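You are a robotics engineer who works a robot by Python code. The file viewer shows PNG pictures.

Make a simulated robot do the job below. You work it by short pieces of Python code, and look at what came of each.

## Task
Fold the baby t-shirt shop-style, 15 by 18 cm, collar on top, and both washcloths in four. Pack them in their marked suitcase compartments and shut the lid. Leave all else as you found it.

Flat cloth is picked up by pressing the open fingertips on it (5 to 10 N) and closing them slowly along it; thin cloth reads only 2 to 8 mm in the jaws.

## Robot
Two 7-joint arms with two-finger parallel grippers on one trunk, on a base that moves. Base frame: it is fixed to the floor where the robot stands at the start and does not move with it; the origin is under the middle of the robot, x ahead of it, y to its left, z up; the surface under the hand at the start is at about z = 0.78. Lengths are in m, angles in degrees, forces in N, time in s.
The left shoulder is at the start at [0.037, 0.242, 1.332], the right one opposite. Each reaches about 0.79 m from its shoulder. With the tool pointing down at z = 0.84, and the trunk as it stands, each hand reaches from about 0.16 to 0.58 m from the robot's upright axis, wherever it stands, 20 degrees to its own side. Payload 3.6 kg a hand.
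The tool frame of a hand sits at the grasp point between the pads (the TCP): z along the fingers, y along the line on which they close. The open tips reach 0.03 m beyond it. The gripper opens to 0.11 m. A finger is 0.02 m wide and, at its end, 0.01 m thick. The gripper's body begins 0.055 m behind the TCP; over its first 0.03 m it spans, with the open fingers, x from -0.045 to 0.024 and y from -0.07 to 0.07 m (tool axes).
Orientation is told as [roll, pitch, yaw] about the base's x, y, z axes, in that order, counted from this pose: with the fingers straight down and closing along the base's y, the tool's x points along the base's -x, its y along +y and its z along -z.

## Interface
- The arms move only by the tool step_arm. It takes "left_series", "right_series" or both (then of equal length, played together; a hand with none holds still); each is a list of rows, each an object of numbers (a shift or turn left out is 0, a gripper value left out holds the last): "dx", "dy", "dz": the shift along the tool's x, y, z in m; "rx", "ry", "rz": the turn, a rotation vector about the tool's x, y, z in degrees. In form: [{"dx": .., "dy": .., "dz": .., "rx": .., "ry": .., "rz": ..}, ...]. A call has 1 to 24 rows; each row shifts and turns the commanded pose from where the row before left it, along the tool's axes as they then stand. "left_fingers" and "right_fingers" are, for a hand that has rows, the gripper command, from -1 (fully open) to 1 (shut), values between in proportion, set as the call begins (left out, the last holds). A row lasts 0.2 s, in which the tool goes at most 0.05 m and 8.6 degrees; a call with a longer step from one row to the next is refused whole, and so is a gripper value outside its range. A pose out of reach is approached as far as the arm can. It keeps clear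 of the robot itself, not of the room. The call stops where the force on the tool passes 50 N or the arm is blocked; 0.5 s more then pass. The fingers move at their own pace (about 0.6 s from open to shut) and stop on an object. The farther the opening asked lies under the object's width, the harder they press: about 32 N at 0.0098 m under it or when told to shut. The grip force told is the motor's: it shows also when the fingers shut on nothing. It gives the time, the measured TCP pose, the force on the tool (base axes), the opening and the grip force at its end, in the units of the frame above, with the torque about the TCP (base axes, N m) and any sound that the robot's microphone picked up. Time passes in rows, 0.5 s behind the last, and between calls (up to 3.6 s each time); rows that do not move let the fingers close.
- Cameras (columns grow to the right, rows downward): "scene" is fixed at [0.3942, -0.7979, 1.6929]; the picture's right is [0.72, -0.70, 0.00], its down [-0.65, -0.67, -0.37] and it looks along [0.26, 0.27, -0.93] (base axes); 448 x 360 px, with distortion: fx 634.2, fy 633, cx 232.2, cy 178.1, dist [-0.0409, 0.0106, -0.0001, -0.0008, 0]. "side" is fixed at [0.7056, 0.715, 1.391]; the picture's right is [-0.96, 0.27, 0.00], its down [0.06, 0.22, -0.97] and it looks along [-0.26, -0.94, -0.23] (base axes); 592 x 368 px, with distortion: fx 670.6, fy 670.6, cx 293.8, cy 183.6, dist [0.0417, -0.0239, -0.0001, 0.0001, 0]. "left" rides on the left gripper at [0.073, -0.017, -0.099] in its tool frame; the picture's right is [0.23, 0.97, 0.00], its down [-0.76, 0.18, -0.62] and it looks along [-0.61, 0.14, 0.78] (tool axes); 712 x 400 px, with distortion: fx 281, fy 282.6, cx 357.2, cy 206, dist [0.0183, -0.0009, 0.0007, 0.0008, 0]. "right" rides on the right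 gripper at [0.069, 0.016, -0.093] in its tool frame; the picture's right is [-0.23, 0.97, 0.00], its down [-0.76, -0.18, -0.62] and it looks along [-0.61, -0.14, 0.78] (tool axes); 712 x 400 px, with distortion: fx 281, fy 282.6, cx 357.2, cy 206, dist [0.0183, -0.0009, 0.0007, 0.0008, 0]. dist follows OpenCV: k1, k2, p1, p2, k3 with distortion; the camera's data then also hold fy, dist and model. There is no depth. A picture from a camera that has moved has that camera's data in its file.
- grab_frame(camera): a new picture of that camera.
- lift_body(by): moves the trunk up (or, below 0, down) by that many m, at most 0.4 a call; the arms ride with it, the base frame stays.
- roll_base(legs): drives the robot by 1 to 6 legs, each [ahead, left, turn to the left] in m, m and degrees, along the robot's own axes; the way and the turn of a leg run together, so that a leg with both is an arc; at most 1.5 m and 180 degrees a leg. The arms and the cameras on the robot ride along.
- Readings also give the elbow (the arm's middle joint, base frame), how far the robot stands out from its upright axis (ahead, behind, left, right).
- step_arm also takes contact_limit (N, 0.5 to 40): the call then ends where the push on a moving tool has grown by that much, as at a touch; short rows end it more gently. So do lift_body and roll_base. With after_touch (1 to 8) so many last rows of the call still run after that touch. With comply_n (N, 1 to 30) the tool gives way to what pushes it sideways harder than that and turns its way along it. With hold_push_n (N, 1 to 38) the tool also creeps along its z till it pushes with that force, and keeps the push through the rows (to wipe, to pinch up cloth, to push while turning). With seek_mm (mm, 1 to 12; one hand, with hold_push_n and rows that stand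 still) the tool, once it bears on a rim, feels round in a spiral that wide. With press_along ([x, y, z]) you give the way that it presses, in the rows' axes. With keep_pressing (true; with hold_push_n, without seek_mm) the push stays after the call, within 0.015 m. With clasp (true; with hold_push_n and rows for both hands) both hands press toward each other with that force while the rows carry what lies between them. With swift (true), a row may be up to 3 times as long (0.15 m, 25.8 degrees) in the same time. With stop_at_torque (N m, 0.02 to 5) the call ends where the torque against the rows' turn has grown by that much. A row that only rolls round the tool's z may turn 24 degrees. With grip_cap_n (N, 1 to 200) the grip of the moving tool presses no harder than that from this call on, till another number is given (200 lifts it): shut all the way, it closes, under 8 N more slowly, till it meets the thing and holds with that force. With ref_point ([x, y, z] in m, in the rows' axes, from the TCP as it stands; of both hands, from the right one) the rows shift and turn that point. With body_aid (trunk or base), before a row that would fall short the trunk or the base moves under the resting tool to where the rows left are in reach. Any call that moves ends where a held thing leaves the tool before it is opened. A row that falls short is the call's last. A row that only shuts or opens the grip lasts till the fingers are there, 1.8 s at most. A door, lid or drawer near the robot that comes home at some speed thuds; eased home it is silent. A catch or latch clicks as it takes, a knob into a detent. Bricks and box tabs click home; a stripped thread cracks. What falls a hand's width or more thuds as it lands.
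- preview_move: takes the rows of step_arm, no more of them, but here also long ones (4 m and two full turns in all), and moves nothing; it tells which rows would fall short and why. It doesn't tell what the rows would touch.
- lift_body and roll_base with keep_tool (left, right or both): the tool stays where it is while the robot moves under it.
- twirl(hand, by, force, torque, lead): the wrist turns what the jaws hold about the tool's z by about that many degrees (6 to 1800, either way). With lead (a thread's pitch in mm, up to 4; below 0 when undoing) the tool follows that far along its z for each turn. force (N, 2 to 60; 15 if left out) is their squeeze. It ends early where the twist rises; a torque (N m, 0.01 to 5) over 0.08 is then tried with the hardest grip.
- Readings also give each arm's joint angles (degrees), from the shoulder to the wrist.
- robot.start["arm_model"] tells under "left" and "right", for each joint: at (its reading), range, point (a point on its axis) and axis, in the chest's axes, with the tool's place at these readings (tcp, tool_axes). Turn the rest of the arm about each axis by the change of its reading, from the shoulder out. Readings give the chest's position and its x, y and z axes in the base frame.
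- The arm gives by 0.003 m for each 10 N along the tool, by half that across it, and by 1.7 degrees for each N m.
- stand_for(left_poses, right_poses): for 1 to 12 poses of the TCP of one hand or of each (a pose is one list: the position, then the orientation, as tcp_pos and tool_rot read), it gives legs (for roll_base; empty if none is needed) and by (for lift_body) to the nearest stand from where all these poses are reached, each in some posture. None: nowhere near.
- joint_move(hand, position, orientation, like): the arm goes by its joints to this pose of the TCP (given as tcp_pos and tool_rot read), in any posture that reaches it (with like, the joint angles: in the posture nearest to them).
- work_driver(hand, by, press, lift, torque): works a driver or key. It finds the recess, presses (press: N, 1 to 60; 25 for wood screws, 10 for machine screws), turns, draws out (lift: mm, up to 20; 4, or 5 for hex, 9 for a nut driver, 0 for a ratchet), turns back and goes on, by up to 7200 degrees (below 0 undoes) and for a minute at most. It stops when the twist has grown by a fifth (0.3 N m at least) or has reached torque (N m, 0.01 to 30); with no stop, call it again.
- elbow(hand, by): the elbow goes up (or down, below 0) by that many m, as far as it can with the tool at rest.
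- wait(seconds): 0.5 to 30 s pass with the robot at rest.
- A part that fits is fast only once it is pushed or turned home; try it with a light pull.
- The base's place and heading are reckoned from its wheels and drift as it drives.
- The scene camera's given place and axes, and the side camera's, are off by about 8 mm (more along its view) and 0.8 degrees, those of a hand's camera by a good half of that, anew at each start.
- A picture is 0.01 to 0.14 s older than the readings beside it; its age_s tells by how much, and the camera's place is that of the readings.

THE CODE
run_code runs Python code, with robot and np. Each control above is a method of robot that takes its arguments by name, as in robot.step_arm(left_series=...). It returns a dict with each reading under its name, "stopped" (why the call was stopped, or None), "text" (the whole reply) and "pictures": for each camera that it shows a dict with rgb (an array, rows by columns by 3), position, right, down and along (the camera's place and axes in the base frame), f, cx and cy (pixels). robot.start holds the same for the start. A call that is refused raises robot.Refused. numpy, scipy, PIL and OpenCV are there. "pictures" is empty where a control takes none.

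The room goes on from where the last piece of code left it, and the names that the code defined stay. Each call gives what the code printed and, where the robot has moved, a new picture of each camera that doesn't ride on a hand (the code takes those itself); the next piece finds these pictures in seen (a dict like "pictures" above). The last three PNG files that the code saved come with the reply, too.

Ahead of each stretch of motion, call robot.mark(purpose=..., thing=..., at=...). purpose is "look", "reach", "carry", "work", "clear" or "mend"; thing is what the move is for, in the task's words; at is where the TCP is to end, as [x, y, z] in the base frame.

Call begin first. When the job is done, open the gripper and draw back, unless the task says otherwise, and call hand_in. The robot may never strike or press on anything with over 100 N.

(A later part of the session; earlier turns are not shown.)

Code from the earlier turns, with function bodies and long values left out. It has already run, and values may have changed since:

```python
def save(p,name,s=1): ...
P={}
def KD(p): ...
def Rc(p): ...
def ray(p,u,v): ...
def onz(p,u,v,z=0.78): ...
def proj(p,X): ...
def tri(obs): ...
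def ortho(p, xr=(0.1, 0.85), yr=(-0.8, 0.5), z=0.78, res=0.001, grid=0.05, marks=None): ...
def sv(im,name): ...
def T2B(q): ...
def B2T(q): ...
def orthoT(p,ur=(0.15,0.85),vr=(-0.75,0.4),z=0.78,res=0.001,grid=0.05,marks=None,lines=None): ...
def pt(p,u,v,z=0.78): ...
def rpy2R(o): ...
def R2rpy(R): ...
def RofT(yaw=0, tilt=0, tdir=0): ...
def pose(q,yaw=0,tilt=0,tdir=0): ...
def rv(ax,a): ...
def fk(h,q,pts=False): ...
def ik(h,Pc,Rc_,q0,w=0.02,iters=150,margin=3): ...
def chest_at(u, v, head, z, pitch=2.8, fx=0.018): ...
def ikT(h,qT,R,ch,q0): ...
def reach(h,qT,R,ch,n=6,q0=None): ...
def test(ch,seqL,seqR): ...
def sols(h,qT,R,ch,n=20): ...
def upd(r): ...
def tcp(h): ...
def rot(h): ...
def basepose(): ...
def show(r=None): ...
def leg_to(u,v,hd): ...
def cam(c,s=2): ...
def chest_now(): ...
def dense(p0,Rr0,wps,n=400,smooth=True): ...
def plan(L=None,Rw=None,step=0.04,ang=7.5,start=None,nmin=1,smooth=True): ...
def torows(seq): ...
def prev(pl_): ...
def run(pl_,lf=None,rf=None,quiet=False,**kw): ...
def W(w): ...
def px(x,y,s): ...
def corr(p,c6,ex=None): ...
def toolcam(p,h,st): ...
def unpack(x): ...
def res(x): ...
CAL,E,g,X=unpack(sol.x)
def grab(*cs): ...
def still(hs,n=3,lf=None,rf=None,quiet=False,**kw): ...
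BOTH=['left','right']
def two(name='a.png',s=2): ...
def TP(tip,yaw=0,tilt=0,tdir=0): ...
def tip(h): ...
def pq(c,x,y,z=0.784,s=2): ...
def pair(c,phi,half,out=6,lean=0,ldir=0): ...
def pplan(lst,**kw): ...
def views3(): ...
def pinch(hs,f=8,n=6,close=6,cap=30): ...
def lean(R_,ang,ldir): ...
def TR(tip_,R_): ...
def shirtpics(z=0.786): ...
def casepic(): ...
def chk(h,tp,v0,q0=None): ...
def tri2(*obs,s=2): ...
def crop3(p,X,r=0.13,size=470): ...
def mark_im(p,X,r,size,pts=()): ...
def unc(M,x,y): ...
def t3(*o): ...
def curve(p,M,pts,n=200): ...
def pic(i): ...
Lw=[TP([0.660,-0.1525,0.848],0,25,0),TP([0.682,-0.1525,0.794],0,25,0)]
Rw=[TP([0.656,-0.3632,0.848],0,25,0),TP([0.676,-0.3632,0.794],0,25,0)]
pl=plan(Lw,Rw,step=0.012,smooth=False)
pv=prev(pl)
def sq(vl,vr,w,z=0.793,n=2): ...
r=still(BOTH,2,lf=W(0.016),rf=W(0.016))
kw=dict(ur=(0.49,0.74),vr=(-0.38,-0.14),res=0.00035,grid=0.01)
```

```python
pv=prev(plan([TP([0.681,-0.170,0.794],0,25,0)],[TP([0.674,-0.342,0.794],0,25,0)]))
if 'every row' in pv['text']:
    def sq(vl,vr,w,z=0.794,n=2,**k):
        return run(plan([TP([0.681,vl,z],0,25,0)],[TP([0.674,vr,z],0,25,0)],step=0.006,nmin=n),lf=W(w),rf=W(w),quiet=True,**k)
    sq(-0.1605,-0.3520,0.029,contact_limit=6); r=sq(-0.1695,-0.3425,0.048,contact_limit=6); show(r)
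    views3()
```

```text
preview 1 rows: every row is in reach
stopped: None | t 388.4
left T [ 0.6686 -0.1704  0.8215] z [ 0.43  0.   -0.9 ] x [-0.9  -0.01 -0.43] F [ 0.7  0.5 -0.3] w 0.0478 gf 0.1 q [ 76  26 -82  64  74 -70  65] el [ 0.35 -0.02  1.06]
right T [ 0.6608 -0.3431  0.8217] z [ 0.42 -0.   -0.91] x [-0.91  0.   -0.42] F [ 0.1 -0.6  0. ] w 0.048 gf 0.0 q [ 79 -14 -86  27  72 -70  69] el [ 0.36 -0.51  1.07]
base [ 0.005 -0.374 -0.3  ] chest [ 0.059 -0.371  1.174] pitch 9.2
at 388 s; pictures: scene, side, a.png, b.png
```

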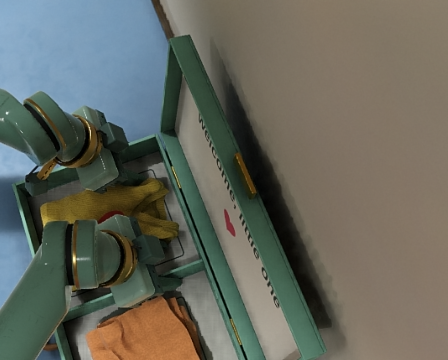

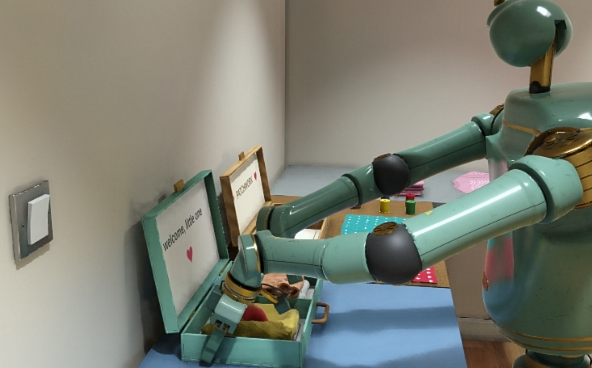

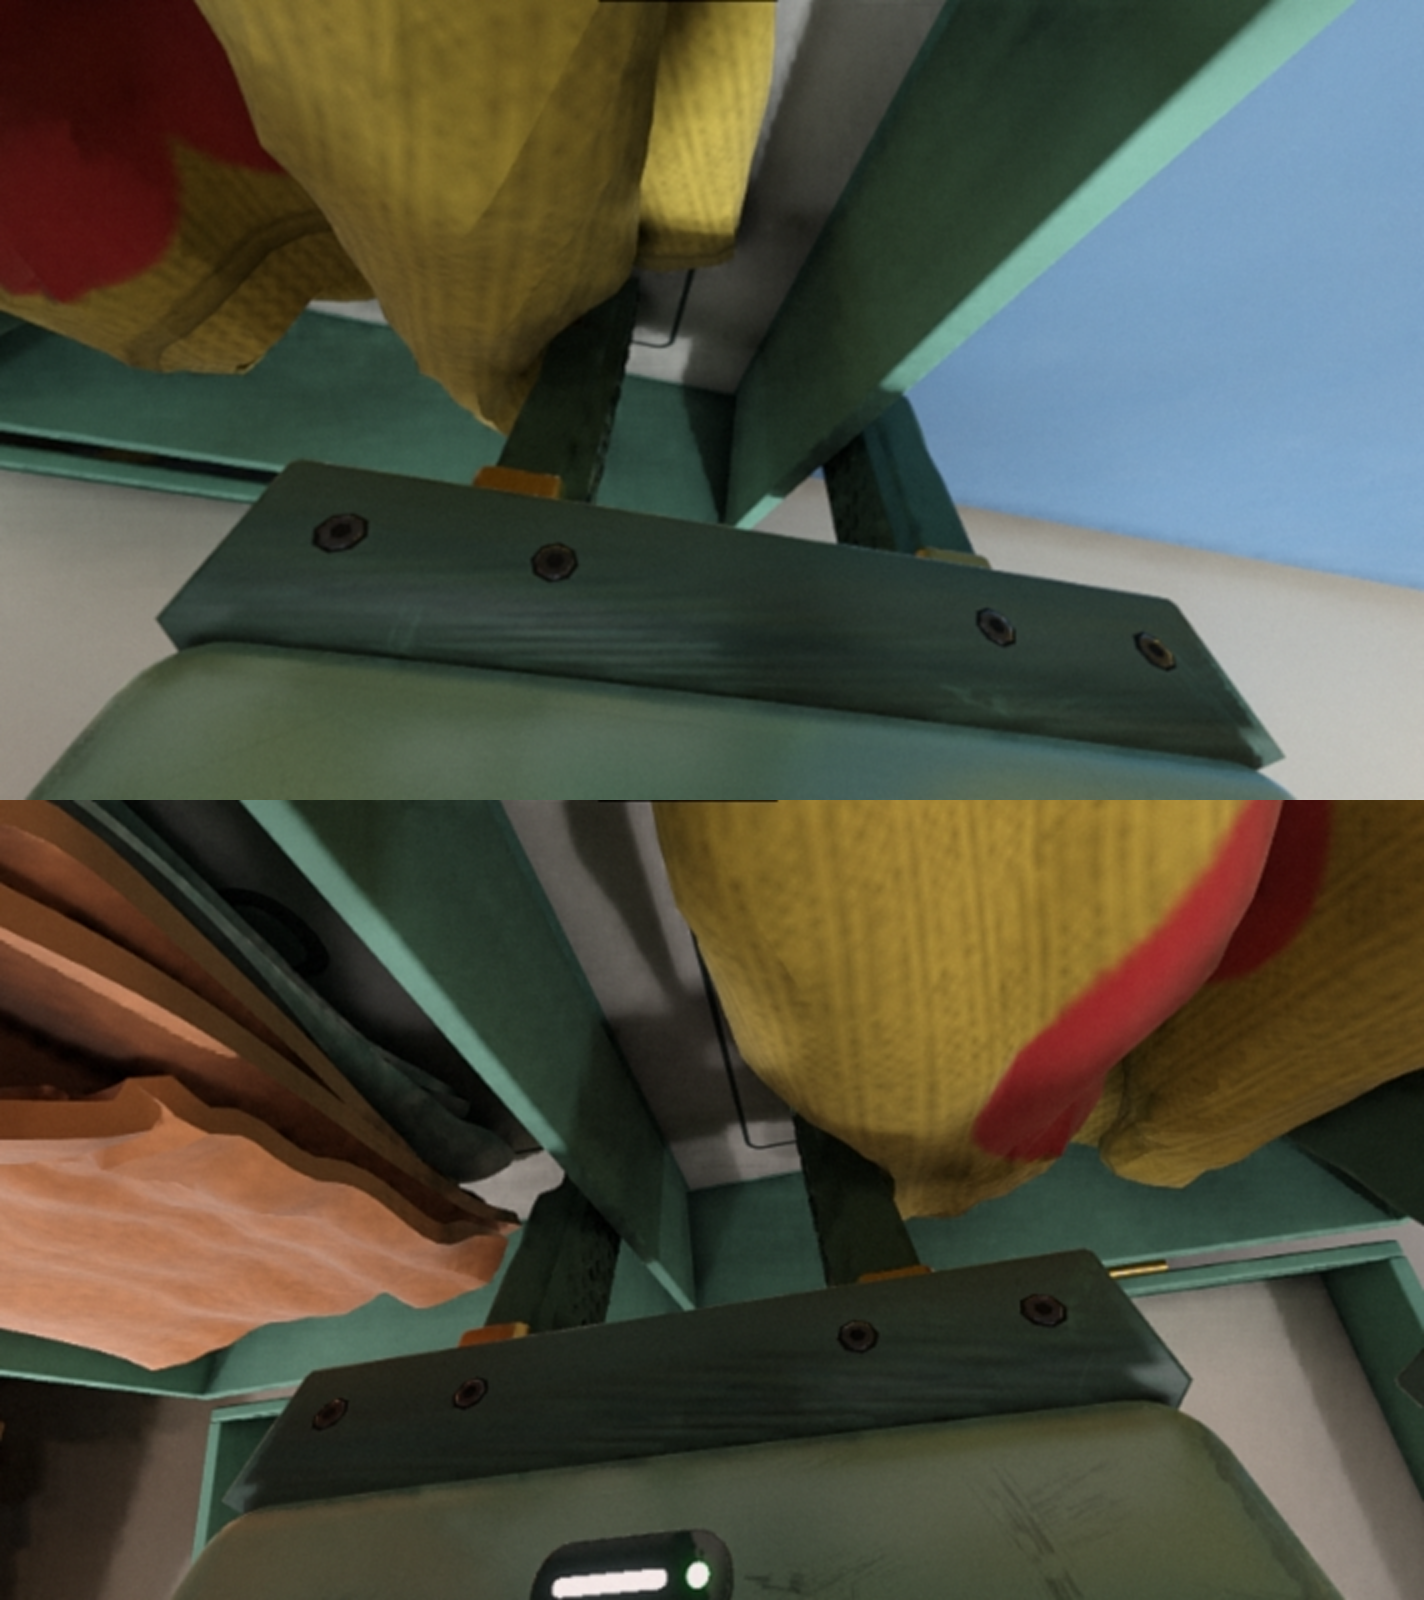

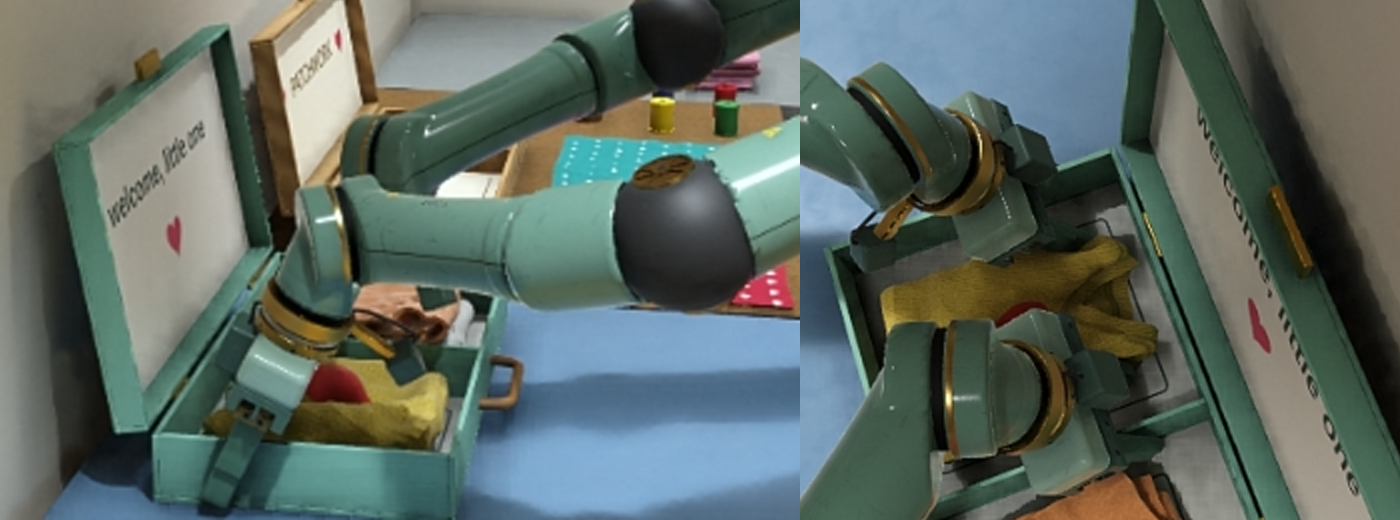

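```python
robot.mark(purpose='clear',thing='t-shirt',at=list(T2B([0.60,-0.14,0.92])))
sq(-0.1625,-0.3500,0.048,n=1); sq(-0.1535,-0.3615,0.032,n=2); still(BOTH,1,lf=W(0.016),rf=W(0.016),quiet=True)
Lw=[TP([0.657,-0.153,0.85],0,25,0),TP([0.60,-0.15,0.895],0,18,0)]
Rw=[TP([0.650,-0.362,0.85],0,25,0),TP([0.60,-0.385,0.895],0,18,0)]
run(plan(Lw,Rw,step=0.02))
views3()
kw=dict(ur=(0.49,0.74),vr=(-0.38,-0.14),res=0.00035,grid=0.01)
sv(np.hstack([orthoT(P['scene'],z=0.803,**kw),orthoT(P['left'],z=0.803,**kw),orthoT(P['right'],z=0.803,**kw)]),'c.png')
```

```text
stopped: None | t 392.8
left T [ 0.5902 -0.1497  0.924 ] z [ 0.31  0.   -0.95] x [-0.95 -0.   -0.31] F [ 0.6 -0.1 -0.5] w 0.016 gf 0.1 q [ 86  41 -83  92  94 -93  80] el [0.33 0.05 1.12]
right T [ 0.5913 -0.3848  0.9232] z [ 0.31 -0.   -0.95] x [-0.95 -0.   -0.31] F [ 0.2 -0.  -0.1] w 0.016 gf 0.1 q [  87    9  -84   75   92 -100   96] el [ 0.38 -0.63  1.11]
base [ 0.005 -0.374 -0.3  ] chest [ 0.059 -0.37   1.175] pitch 9.1
at 393 s; pictures: scene, side, a.png, b.png
```

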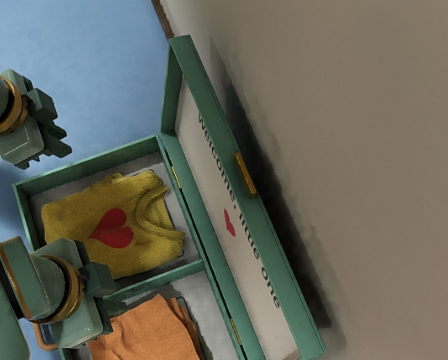

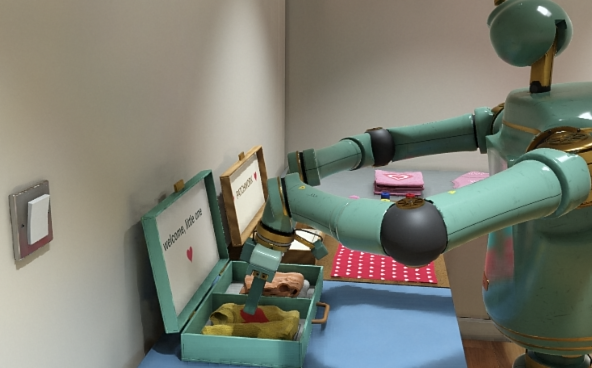

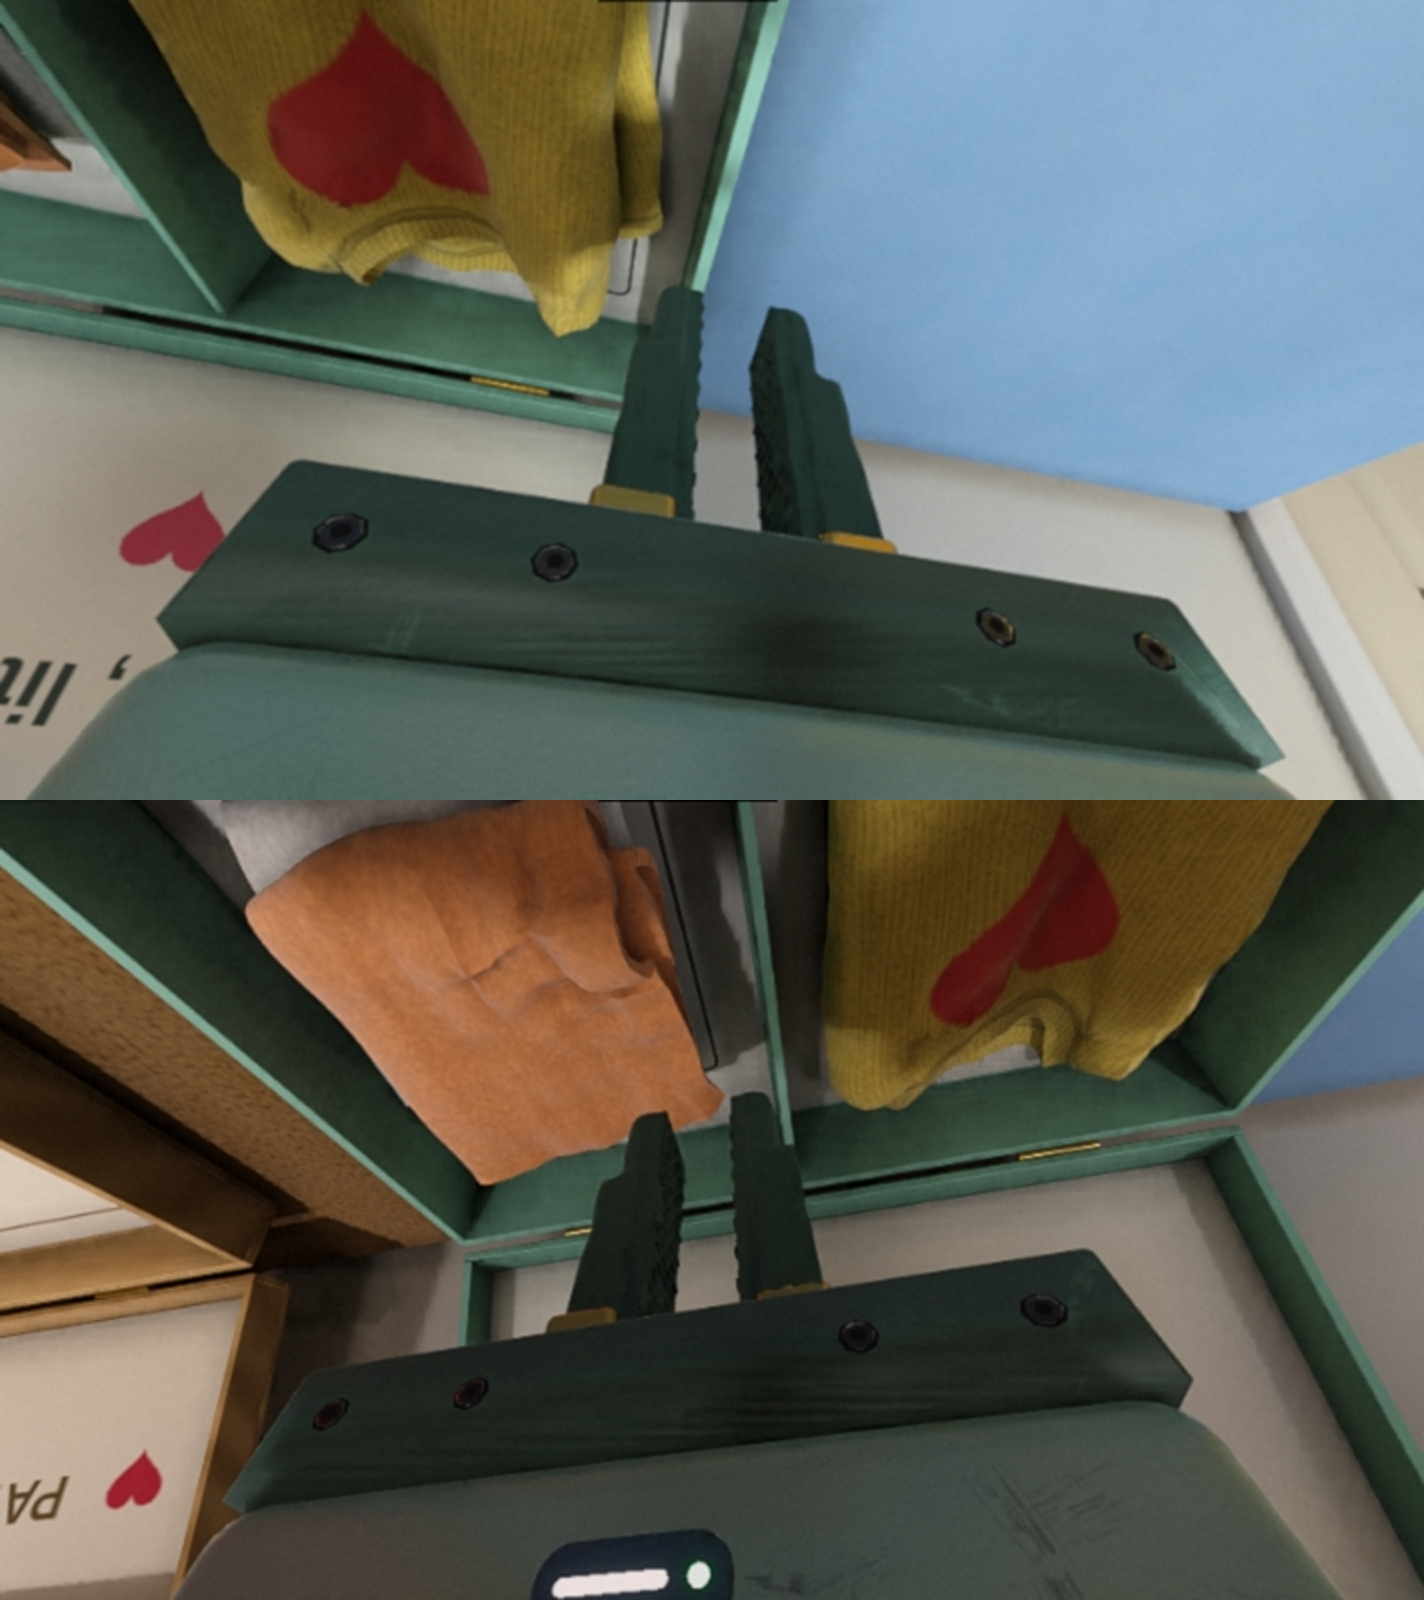

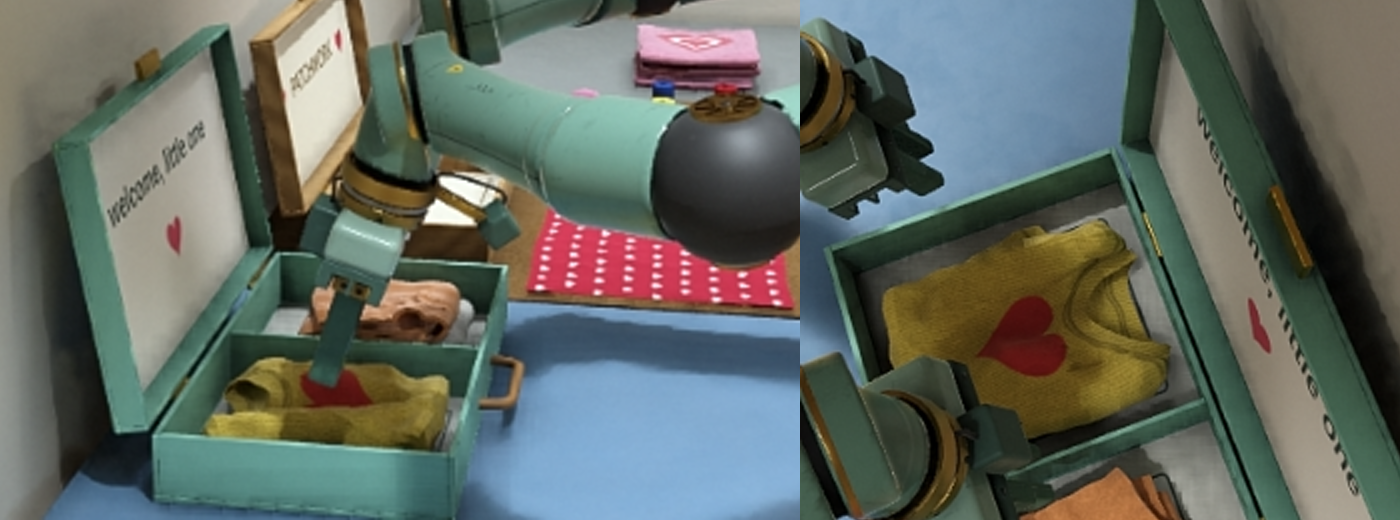

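```python
kw=dict(ur=(0.49,0.74),vr=(-0.38,-0.14),res=0.00035,grid=0.01)
def clean(p,z):
    im=orthoT(p,z=z,ur=kw['ur'],vr=kw['vr'],res=kw['res'],grid=0.02); return im
sv(np.hstack([clean(P['scene'],0.79),clean(P['scene'],0.815)]),'a.png')
sv(np.hstack([clean(P['left'],0.80),clean(P['right'],0.805)]),'b.png')
print('hem corner L',tri2(('left',662,228),('scene',243,120+226)))
print('heart tip',tri2(('left',364,10),('right',1066,14),('scene',175,120+354)))
print('heart notch',tri2(('left',403,160),('right',1020,150)))
print('left shoulder tip',tri2(('left',560,335),('right',1120,278)))
sv(crop3(P['side'],[0.615,-0.26,0.81],0.14,1000)[0][250:750],'c.png')
```

```text
hem corner L (array([ 0.6555, -0.1757,  0.7893]), array([0.0047, 0.0047]))
heart tip (array([ 0.5822, -0.2674,  0.8181]), array([0.0045, 0.0005, 0.0045]))
heart notch (array([ 0.6332, -0.267 ,  0.8125]), array([0.0033, 0.0033]))
left shoulder tip (array([ 0.7069, -0.2101,  0.8191]), array([0.002, 0.002]))
at 393 s; pictures: a.png, b.png, c.png
```

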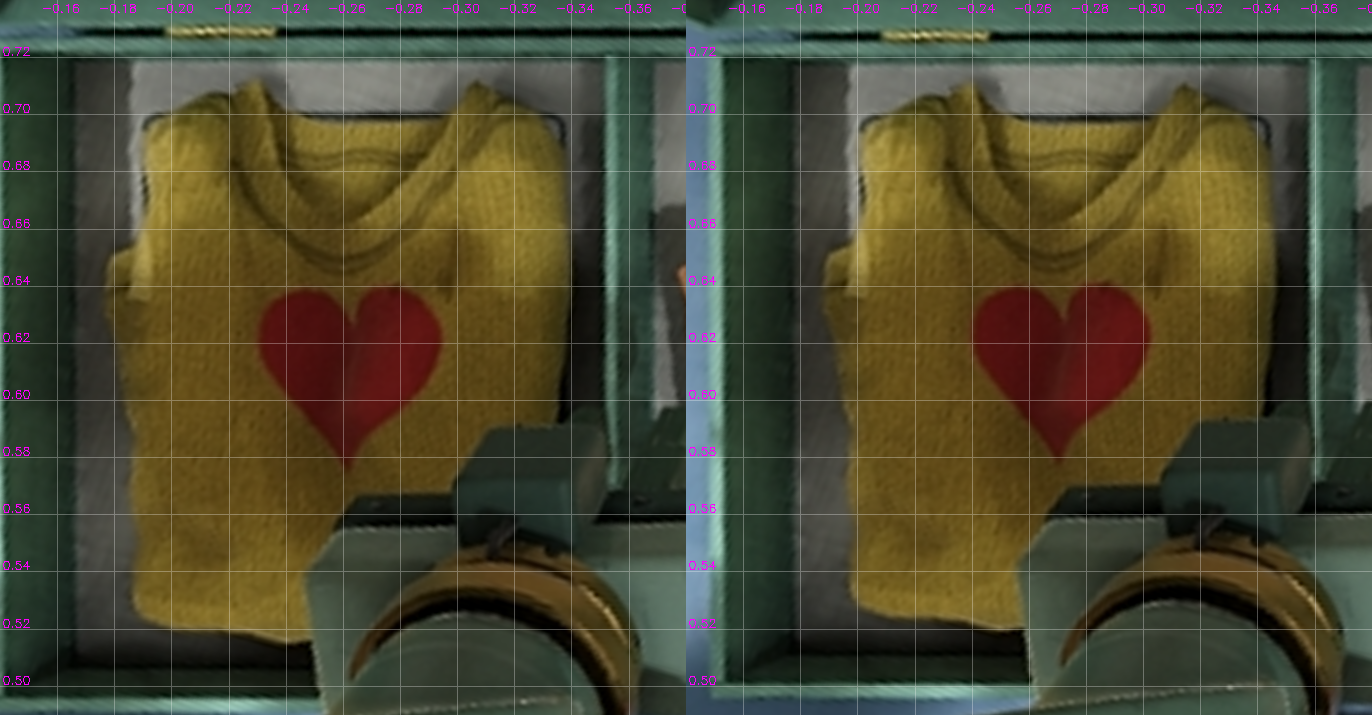

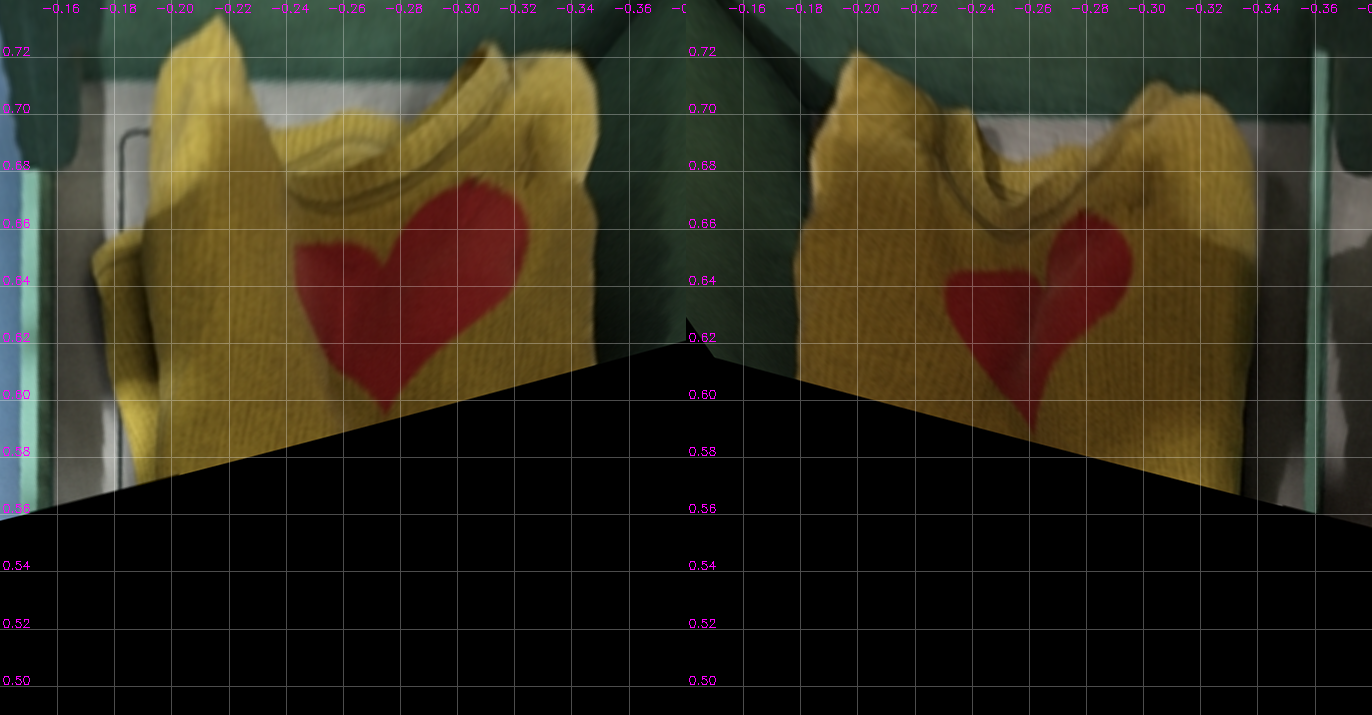

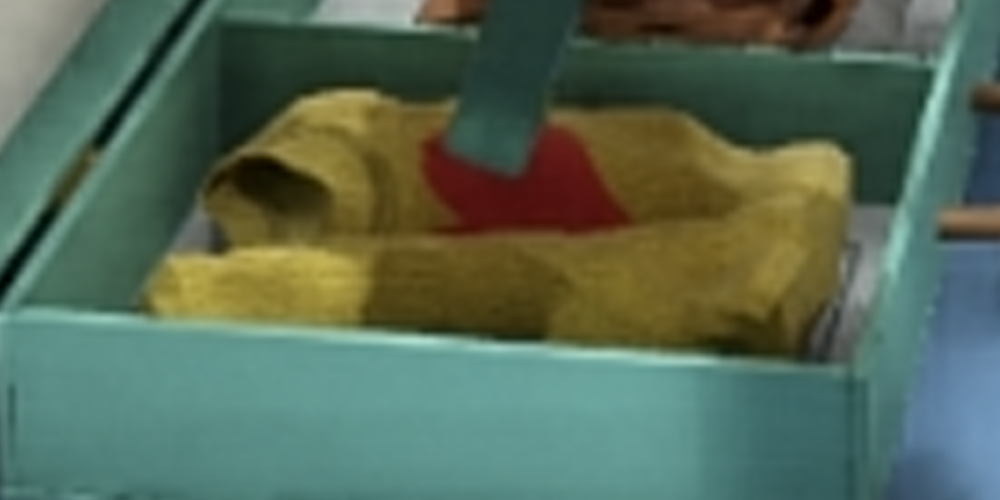

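```python
sv(np.hstack([crop3(P['side'],[0.795,-0.355,1.06],0.05,460)[0],crop3(P['scene'],[0.795,-0.355,1.06],0.05,460)[0],crop3(corr(robot.start['pictures']['right'],CAL['right']),[0.795,-0.355,1.06],0.05,460)[0]]),'a.png')
v0=basepose()[1]
for lam in [45,55,65,75]:
    print(lam,[chk('right',TP([0.80,-0.355,1.062],0,lam,0),v0)],chk('left',TP([0.80,-0.355,1.062],0,lam,0),v0))
for lam in [20,35,50]: print(lam,chk('right',TP([0.487,-0.355,0.84],0,lam,0),v0))
for lam in [40,50,60]: print(lam,chk('right',TP([0.64,-0.355,1.055],0,lam,0),v0))
```

```text
45 [(array([101, -15, -78,  19,  70, -66,  59]), 0.0331)] (array([102, -16, -77,  11,  73, -64,  51]), 0.0069)
55 [(array([ 99, -15, -81,  22,  59, -60,  66]), 0.0002)] (array([ 98,  -5, -80,  38,  58, -66,  71]), 0.0002)
65 [(array([ 96,  -7, -86,  41,  44, -61,  85]), 0.0)] (array([ 94,   0, -83,  49,  42, -64,  85]), 0.0)
75 [(array([ 93,  -4, -91,  47,  28, -60,  99]), 0.0002)] (array([ 91,   2, -85,  55,  25, -62,  97]), 0.0)
20 (array([  82,   10,  -94,   98,   84, -103,  122]), 0.0001)
35 (array([  80,   10,  -99,  105,   68, -107,  134]), 0.0002)
50 (array([  75,    9, -104,  108,   52, -116,  144]), 0.0001)
40 (array([ 101,    7,  -83,   81,   85, -103,  105]), 0.0)
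50 (array([  99,    9,  -86,   88,   73, -102,  112]), 0.0001)
60 (array([  97,   10,  -89,   94,   61, -103,  118]), 0.0)
at 393 s; pictures: a.png
```

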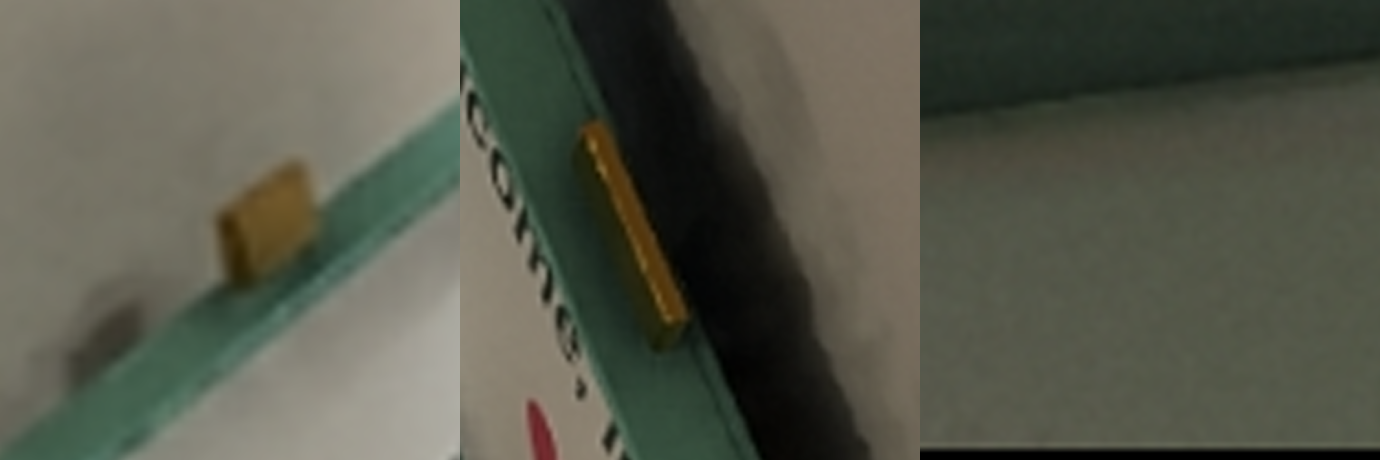

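```python
show()
grab('side','scene')
Xt=[0.795,-0.355,1.06]
_,Ms,_=crop3(P['side'],Xt,0.05,460); _,Mc,_=crop3(P['scene'],Xt,0.05,460)
print('tab top, +v end',t3((P['side'],Ms,225,210),(P['scene'],Mc,132,126)))
print('tab top, -v end',t3((P['side'],Ms,298,161),(P['scene'],Mc,218,320)))
print('tab foot, -v end',t3((P['side'],Ms,320,225),(P['scene'],Mc,200,350)))
print('hinge L',tri2(('left',510,386),('right',1060,351)))
print('hinge R scene/right',tri2(('right',580,431),('scene',470,660)))
print('hinge L scene/right',tri2(('right',1060,351),('scene',351,353)))
```

```text
left T [ 0.5902 -0.1497  0.924 ] z [ 0.31  0.   -0.95] x [-0.95 -0.   -0.31] F [ 0.6 -0.1 -0.5] w 0.016 gf 0.1 q [ 86  41 -83  92  94 -93  80] el [0.33 0.05 1.12]
right T [ 0.5913 -0.3848  0.9232] z [ 0.31 -0.   -0.95] x [-0.95 -0.   -0.31] F [ 0.2 -0.  -0.1] w 0.016 gf 0.1 q [  87    9  -84   75   92 -100   96] el [ 0.38 -0.63  1.11]
base [ 0.005 -0.374 -0.3  ] chest [ 0.059 -0.37   1.175] pitch 9.1
tab top, +v end (array([ 0.7846, -0.3278,  1.0707]), array([0.0022, 0.0022]))
tab top, -v end (array([ 0.7846, -0.3762,  1.0704]), array([0.0018, 0.0018]))
tab foot, -v end (array([ 0.7805, -0.3767,  1.0564]), array([0.0015, 0.0015]))
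hinge L (array([ 0.7377, -0.2321,  0.8322]), array([0.0021, 0.0021]))
hinge R scene/right (array([ 0.7236, -0.4754,  0.8375]), array([0.0044, 0.0044]))
hinge L scene/right (array([ 0.7263, -0.2364,  0.8375]), array([0.001, 0.001]))
at 393 s; pictures: none, as the robot has not moved
```

```python
robot.mark(purpose='reach',thing='t-shirt hem corner',at=list(T2B([0.638,-0.154,0.82])))
Lw=[TP([0.628,-0.1535,0.85],0,20,0),TP([0.649,-0.1535,0.7935],0,20,0)]
Rw=[TP([0.635,-0.365,1.0],0,40,0),TP([0.725,-0.352,1.09],0,60,0)]
pl=plan(Lw,Rw,step=0.025)
pv=prev(pl)
if 'every row' in pv['text']:
    run(pl,lf=W(0.016),rf=W(0.075))
    views3()
```

```text
preview 9 rows: every row is in reach
stopped: None | t 395.0
left T [ 0.6393 -0.1544  0.8212] z [ 0.34  0.   -0.94] x [-0.94  0.   -0.34] F [ 0.6  0.6 -0.3] w 0.016 gf 0.1 q [ 76  31 -82  70  80 -76  66] el [0.34 0.   1.06]
right T [ 0.6997 -0.352   1.1051] z [ 0.86 -0.   -0.51] x [-0.51 -0.   -0.86] F [ 0.2 -0.5 -0.1] w 0.0754 gf 0.1 q [100   3 -86  69  58 -86  98] el [ 0.39 -0.6   1.18]
base [ 0.005 -0.374 -0.3  ] chest [ 0.059 -0.37   1.174] pitch 9.2
at 395 s; pictures: scene, side, a.png, b.png
```

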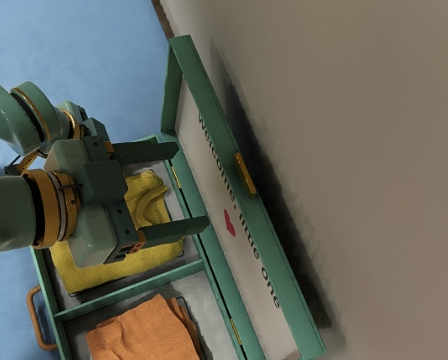

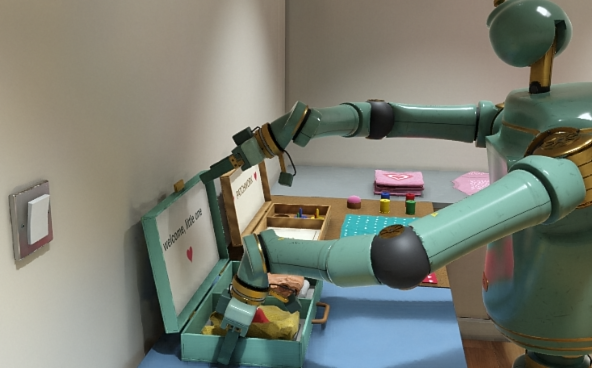

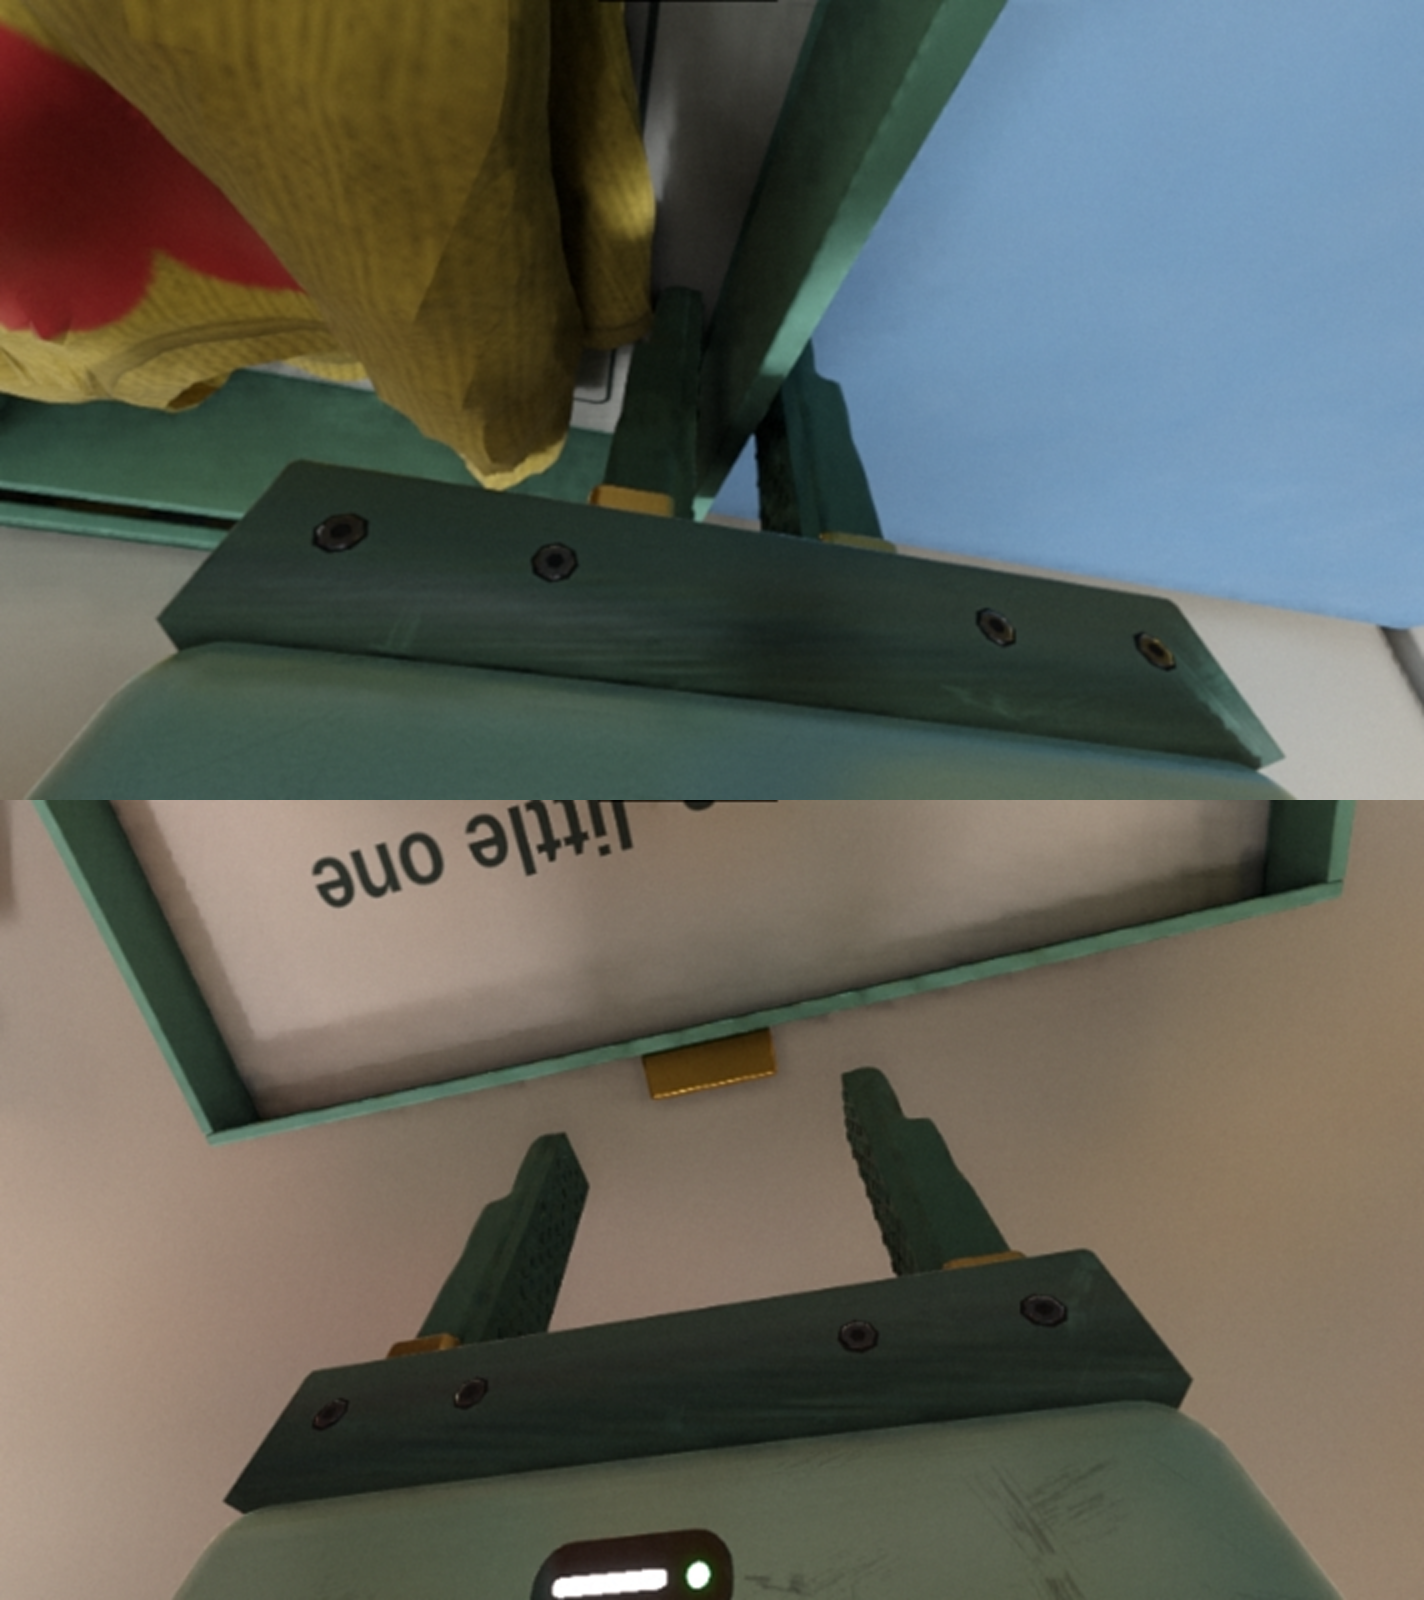

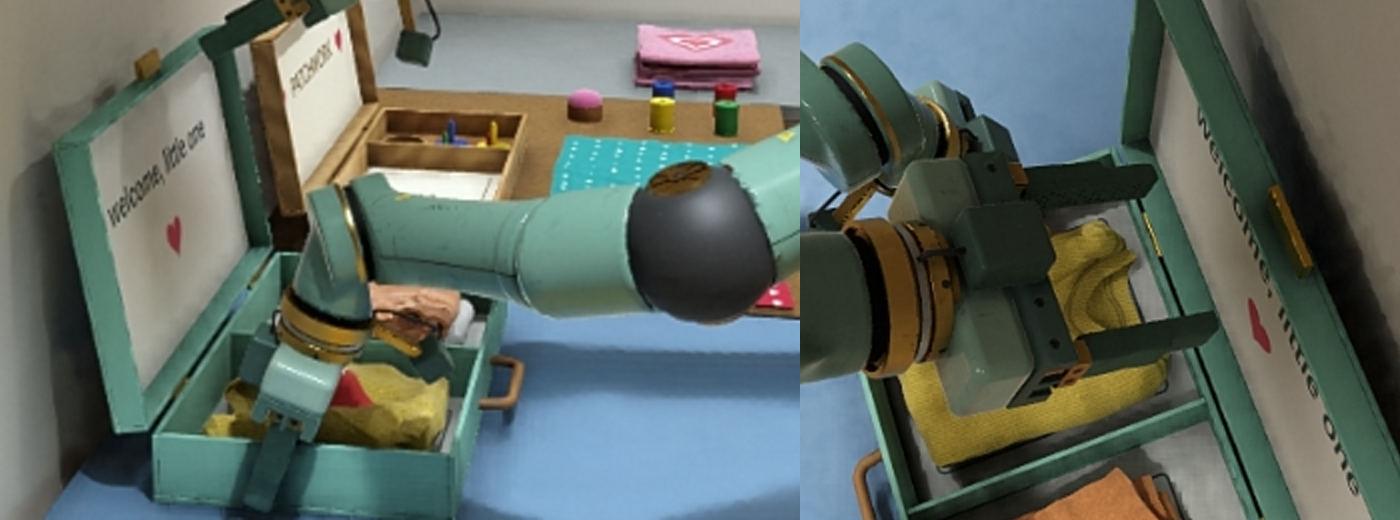

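```python
robot.mark(purpose='work',thing='tuck t-shirt hem corner in',at=list(T2B([0.639,-0.168,0.82])))
def sl(v,w,n=2,**k): return run(plan([TP([0.649,v,0.7925],0,20,0)],None,step=0.006,nmin=n),lf=W(w),quiet=True,**k)
sl(-0.161,0.030,contact_limit=6); r=sl(-0.1685,0.045,contact_limit=6); show(r)
grab('left'); im1=cam('left',1.5)
robot.mark(purpose='clear',thing='t-shirt',at=list(T2B([0.41,-0.12,0.99])))
sl(-0.156,0.036,n=2)
run(plan([TP([0.63,-0.153,0.85],0,20,0),TP([0.585,-0.15,0.895],0,16,0)],None,step=0.025),lf=W(0.024))
grab('left','scene'); sv(np.vstack([im1,cam('left',1.5)]),'a.png')
kw=dict(ur=(0.49,0.74),vr=(-0.38,-0.14),res=0.00035,grid=0.02)
sv(np.hstack([orthoT(P['scene'],z=0.80,**kw),orthoT(P['left'],z=0.797,**kw)]),'b.png')
```

```text
stopped: None | t 396.5
left T [ 0.6389 -0.1686  0.8209] z [ 0.34  0.   -0.94] x [-0.94  0.   -0.34] F [0.4 1.1 0.1] w 0.0448 gf 0.0 q [ 76  29 -82  70  80 -77  68] el [ 0.34 -0.    1.06]
right T [ 0.6995 -0.3527  1.1051] z [ 0.86 -0.   -0.51] x [-0.51  0.   -0.86] F [ 0.1 -0.5 -0.3] w 0.0754 gf 0.0 q [100   3 -86  69  58 -86  98] el [ 0.39 -0.6   1.18]
base [ 0.005 -0.374 -0.3  ] chest [ 0.059 -0.371  1.174] pitch 9.2
stopped: None | t 399.0
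left T [ 0.5771 -0.1503  0.9235] z [ 0.28 -0.01 -0.96] x [-0.96  0.   -0.28] F [0.8 0.6 0. ] w 0.0238 gf 0.1 q [ 86  42 -83  95  96 -94  81] el [0.32 0.06 1.12]
right T [ 0.6994 -0.3519  1.1052] z [ 0.86 -0.   -0.51] x [-0.51  0.   -0.86] F [ 0.4 -0.6 -0.1] w 0.0754 gf 0.0 q [100   3 -86  69  58 -86  98] el [ 0.39 -0.6   1.18]
base [ 0.005 -0.374 -0.3  ] chest [ 0.059 -0.37   1.174] pitch 9.2
at 399 s; pictures: scene, side, a.png, b.png
```

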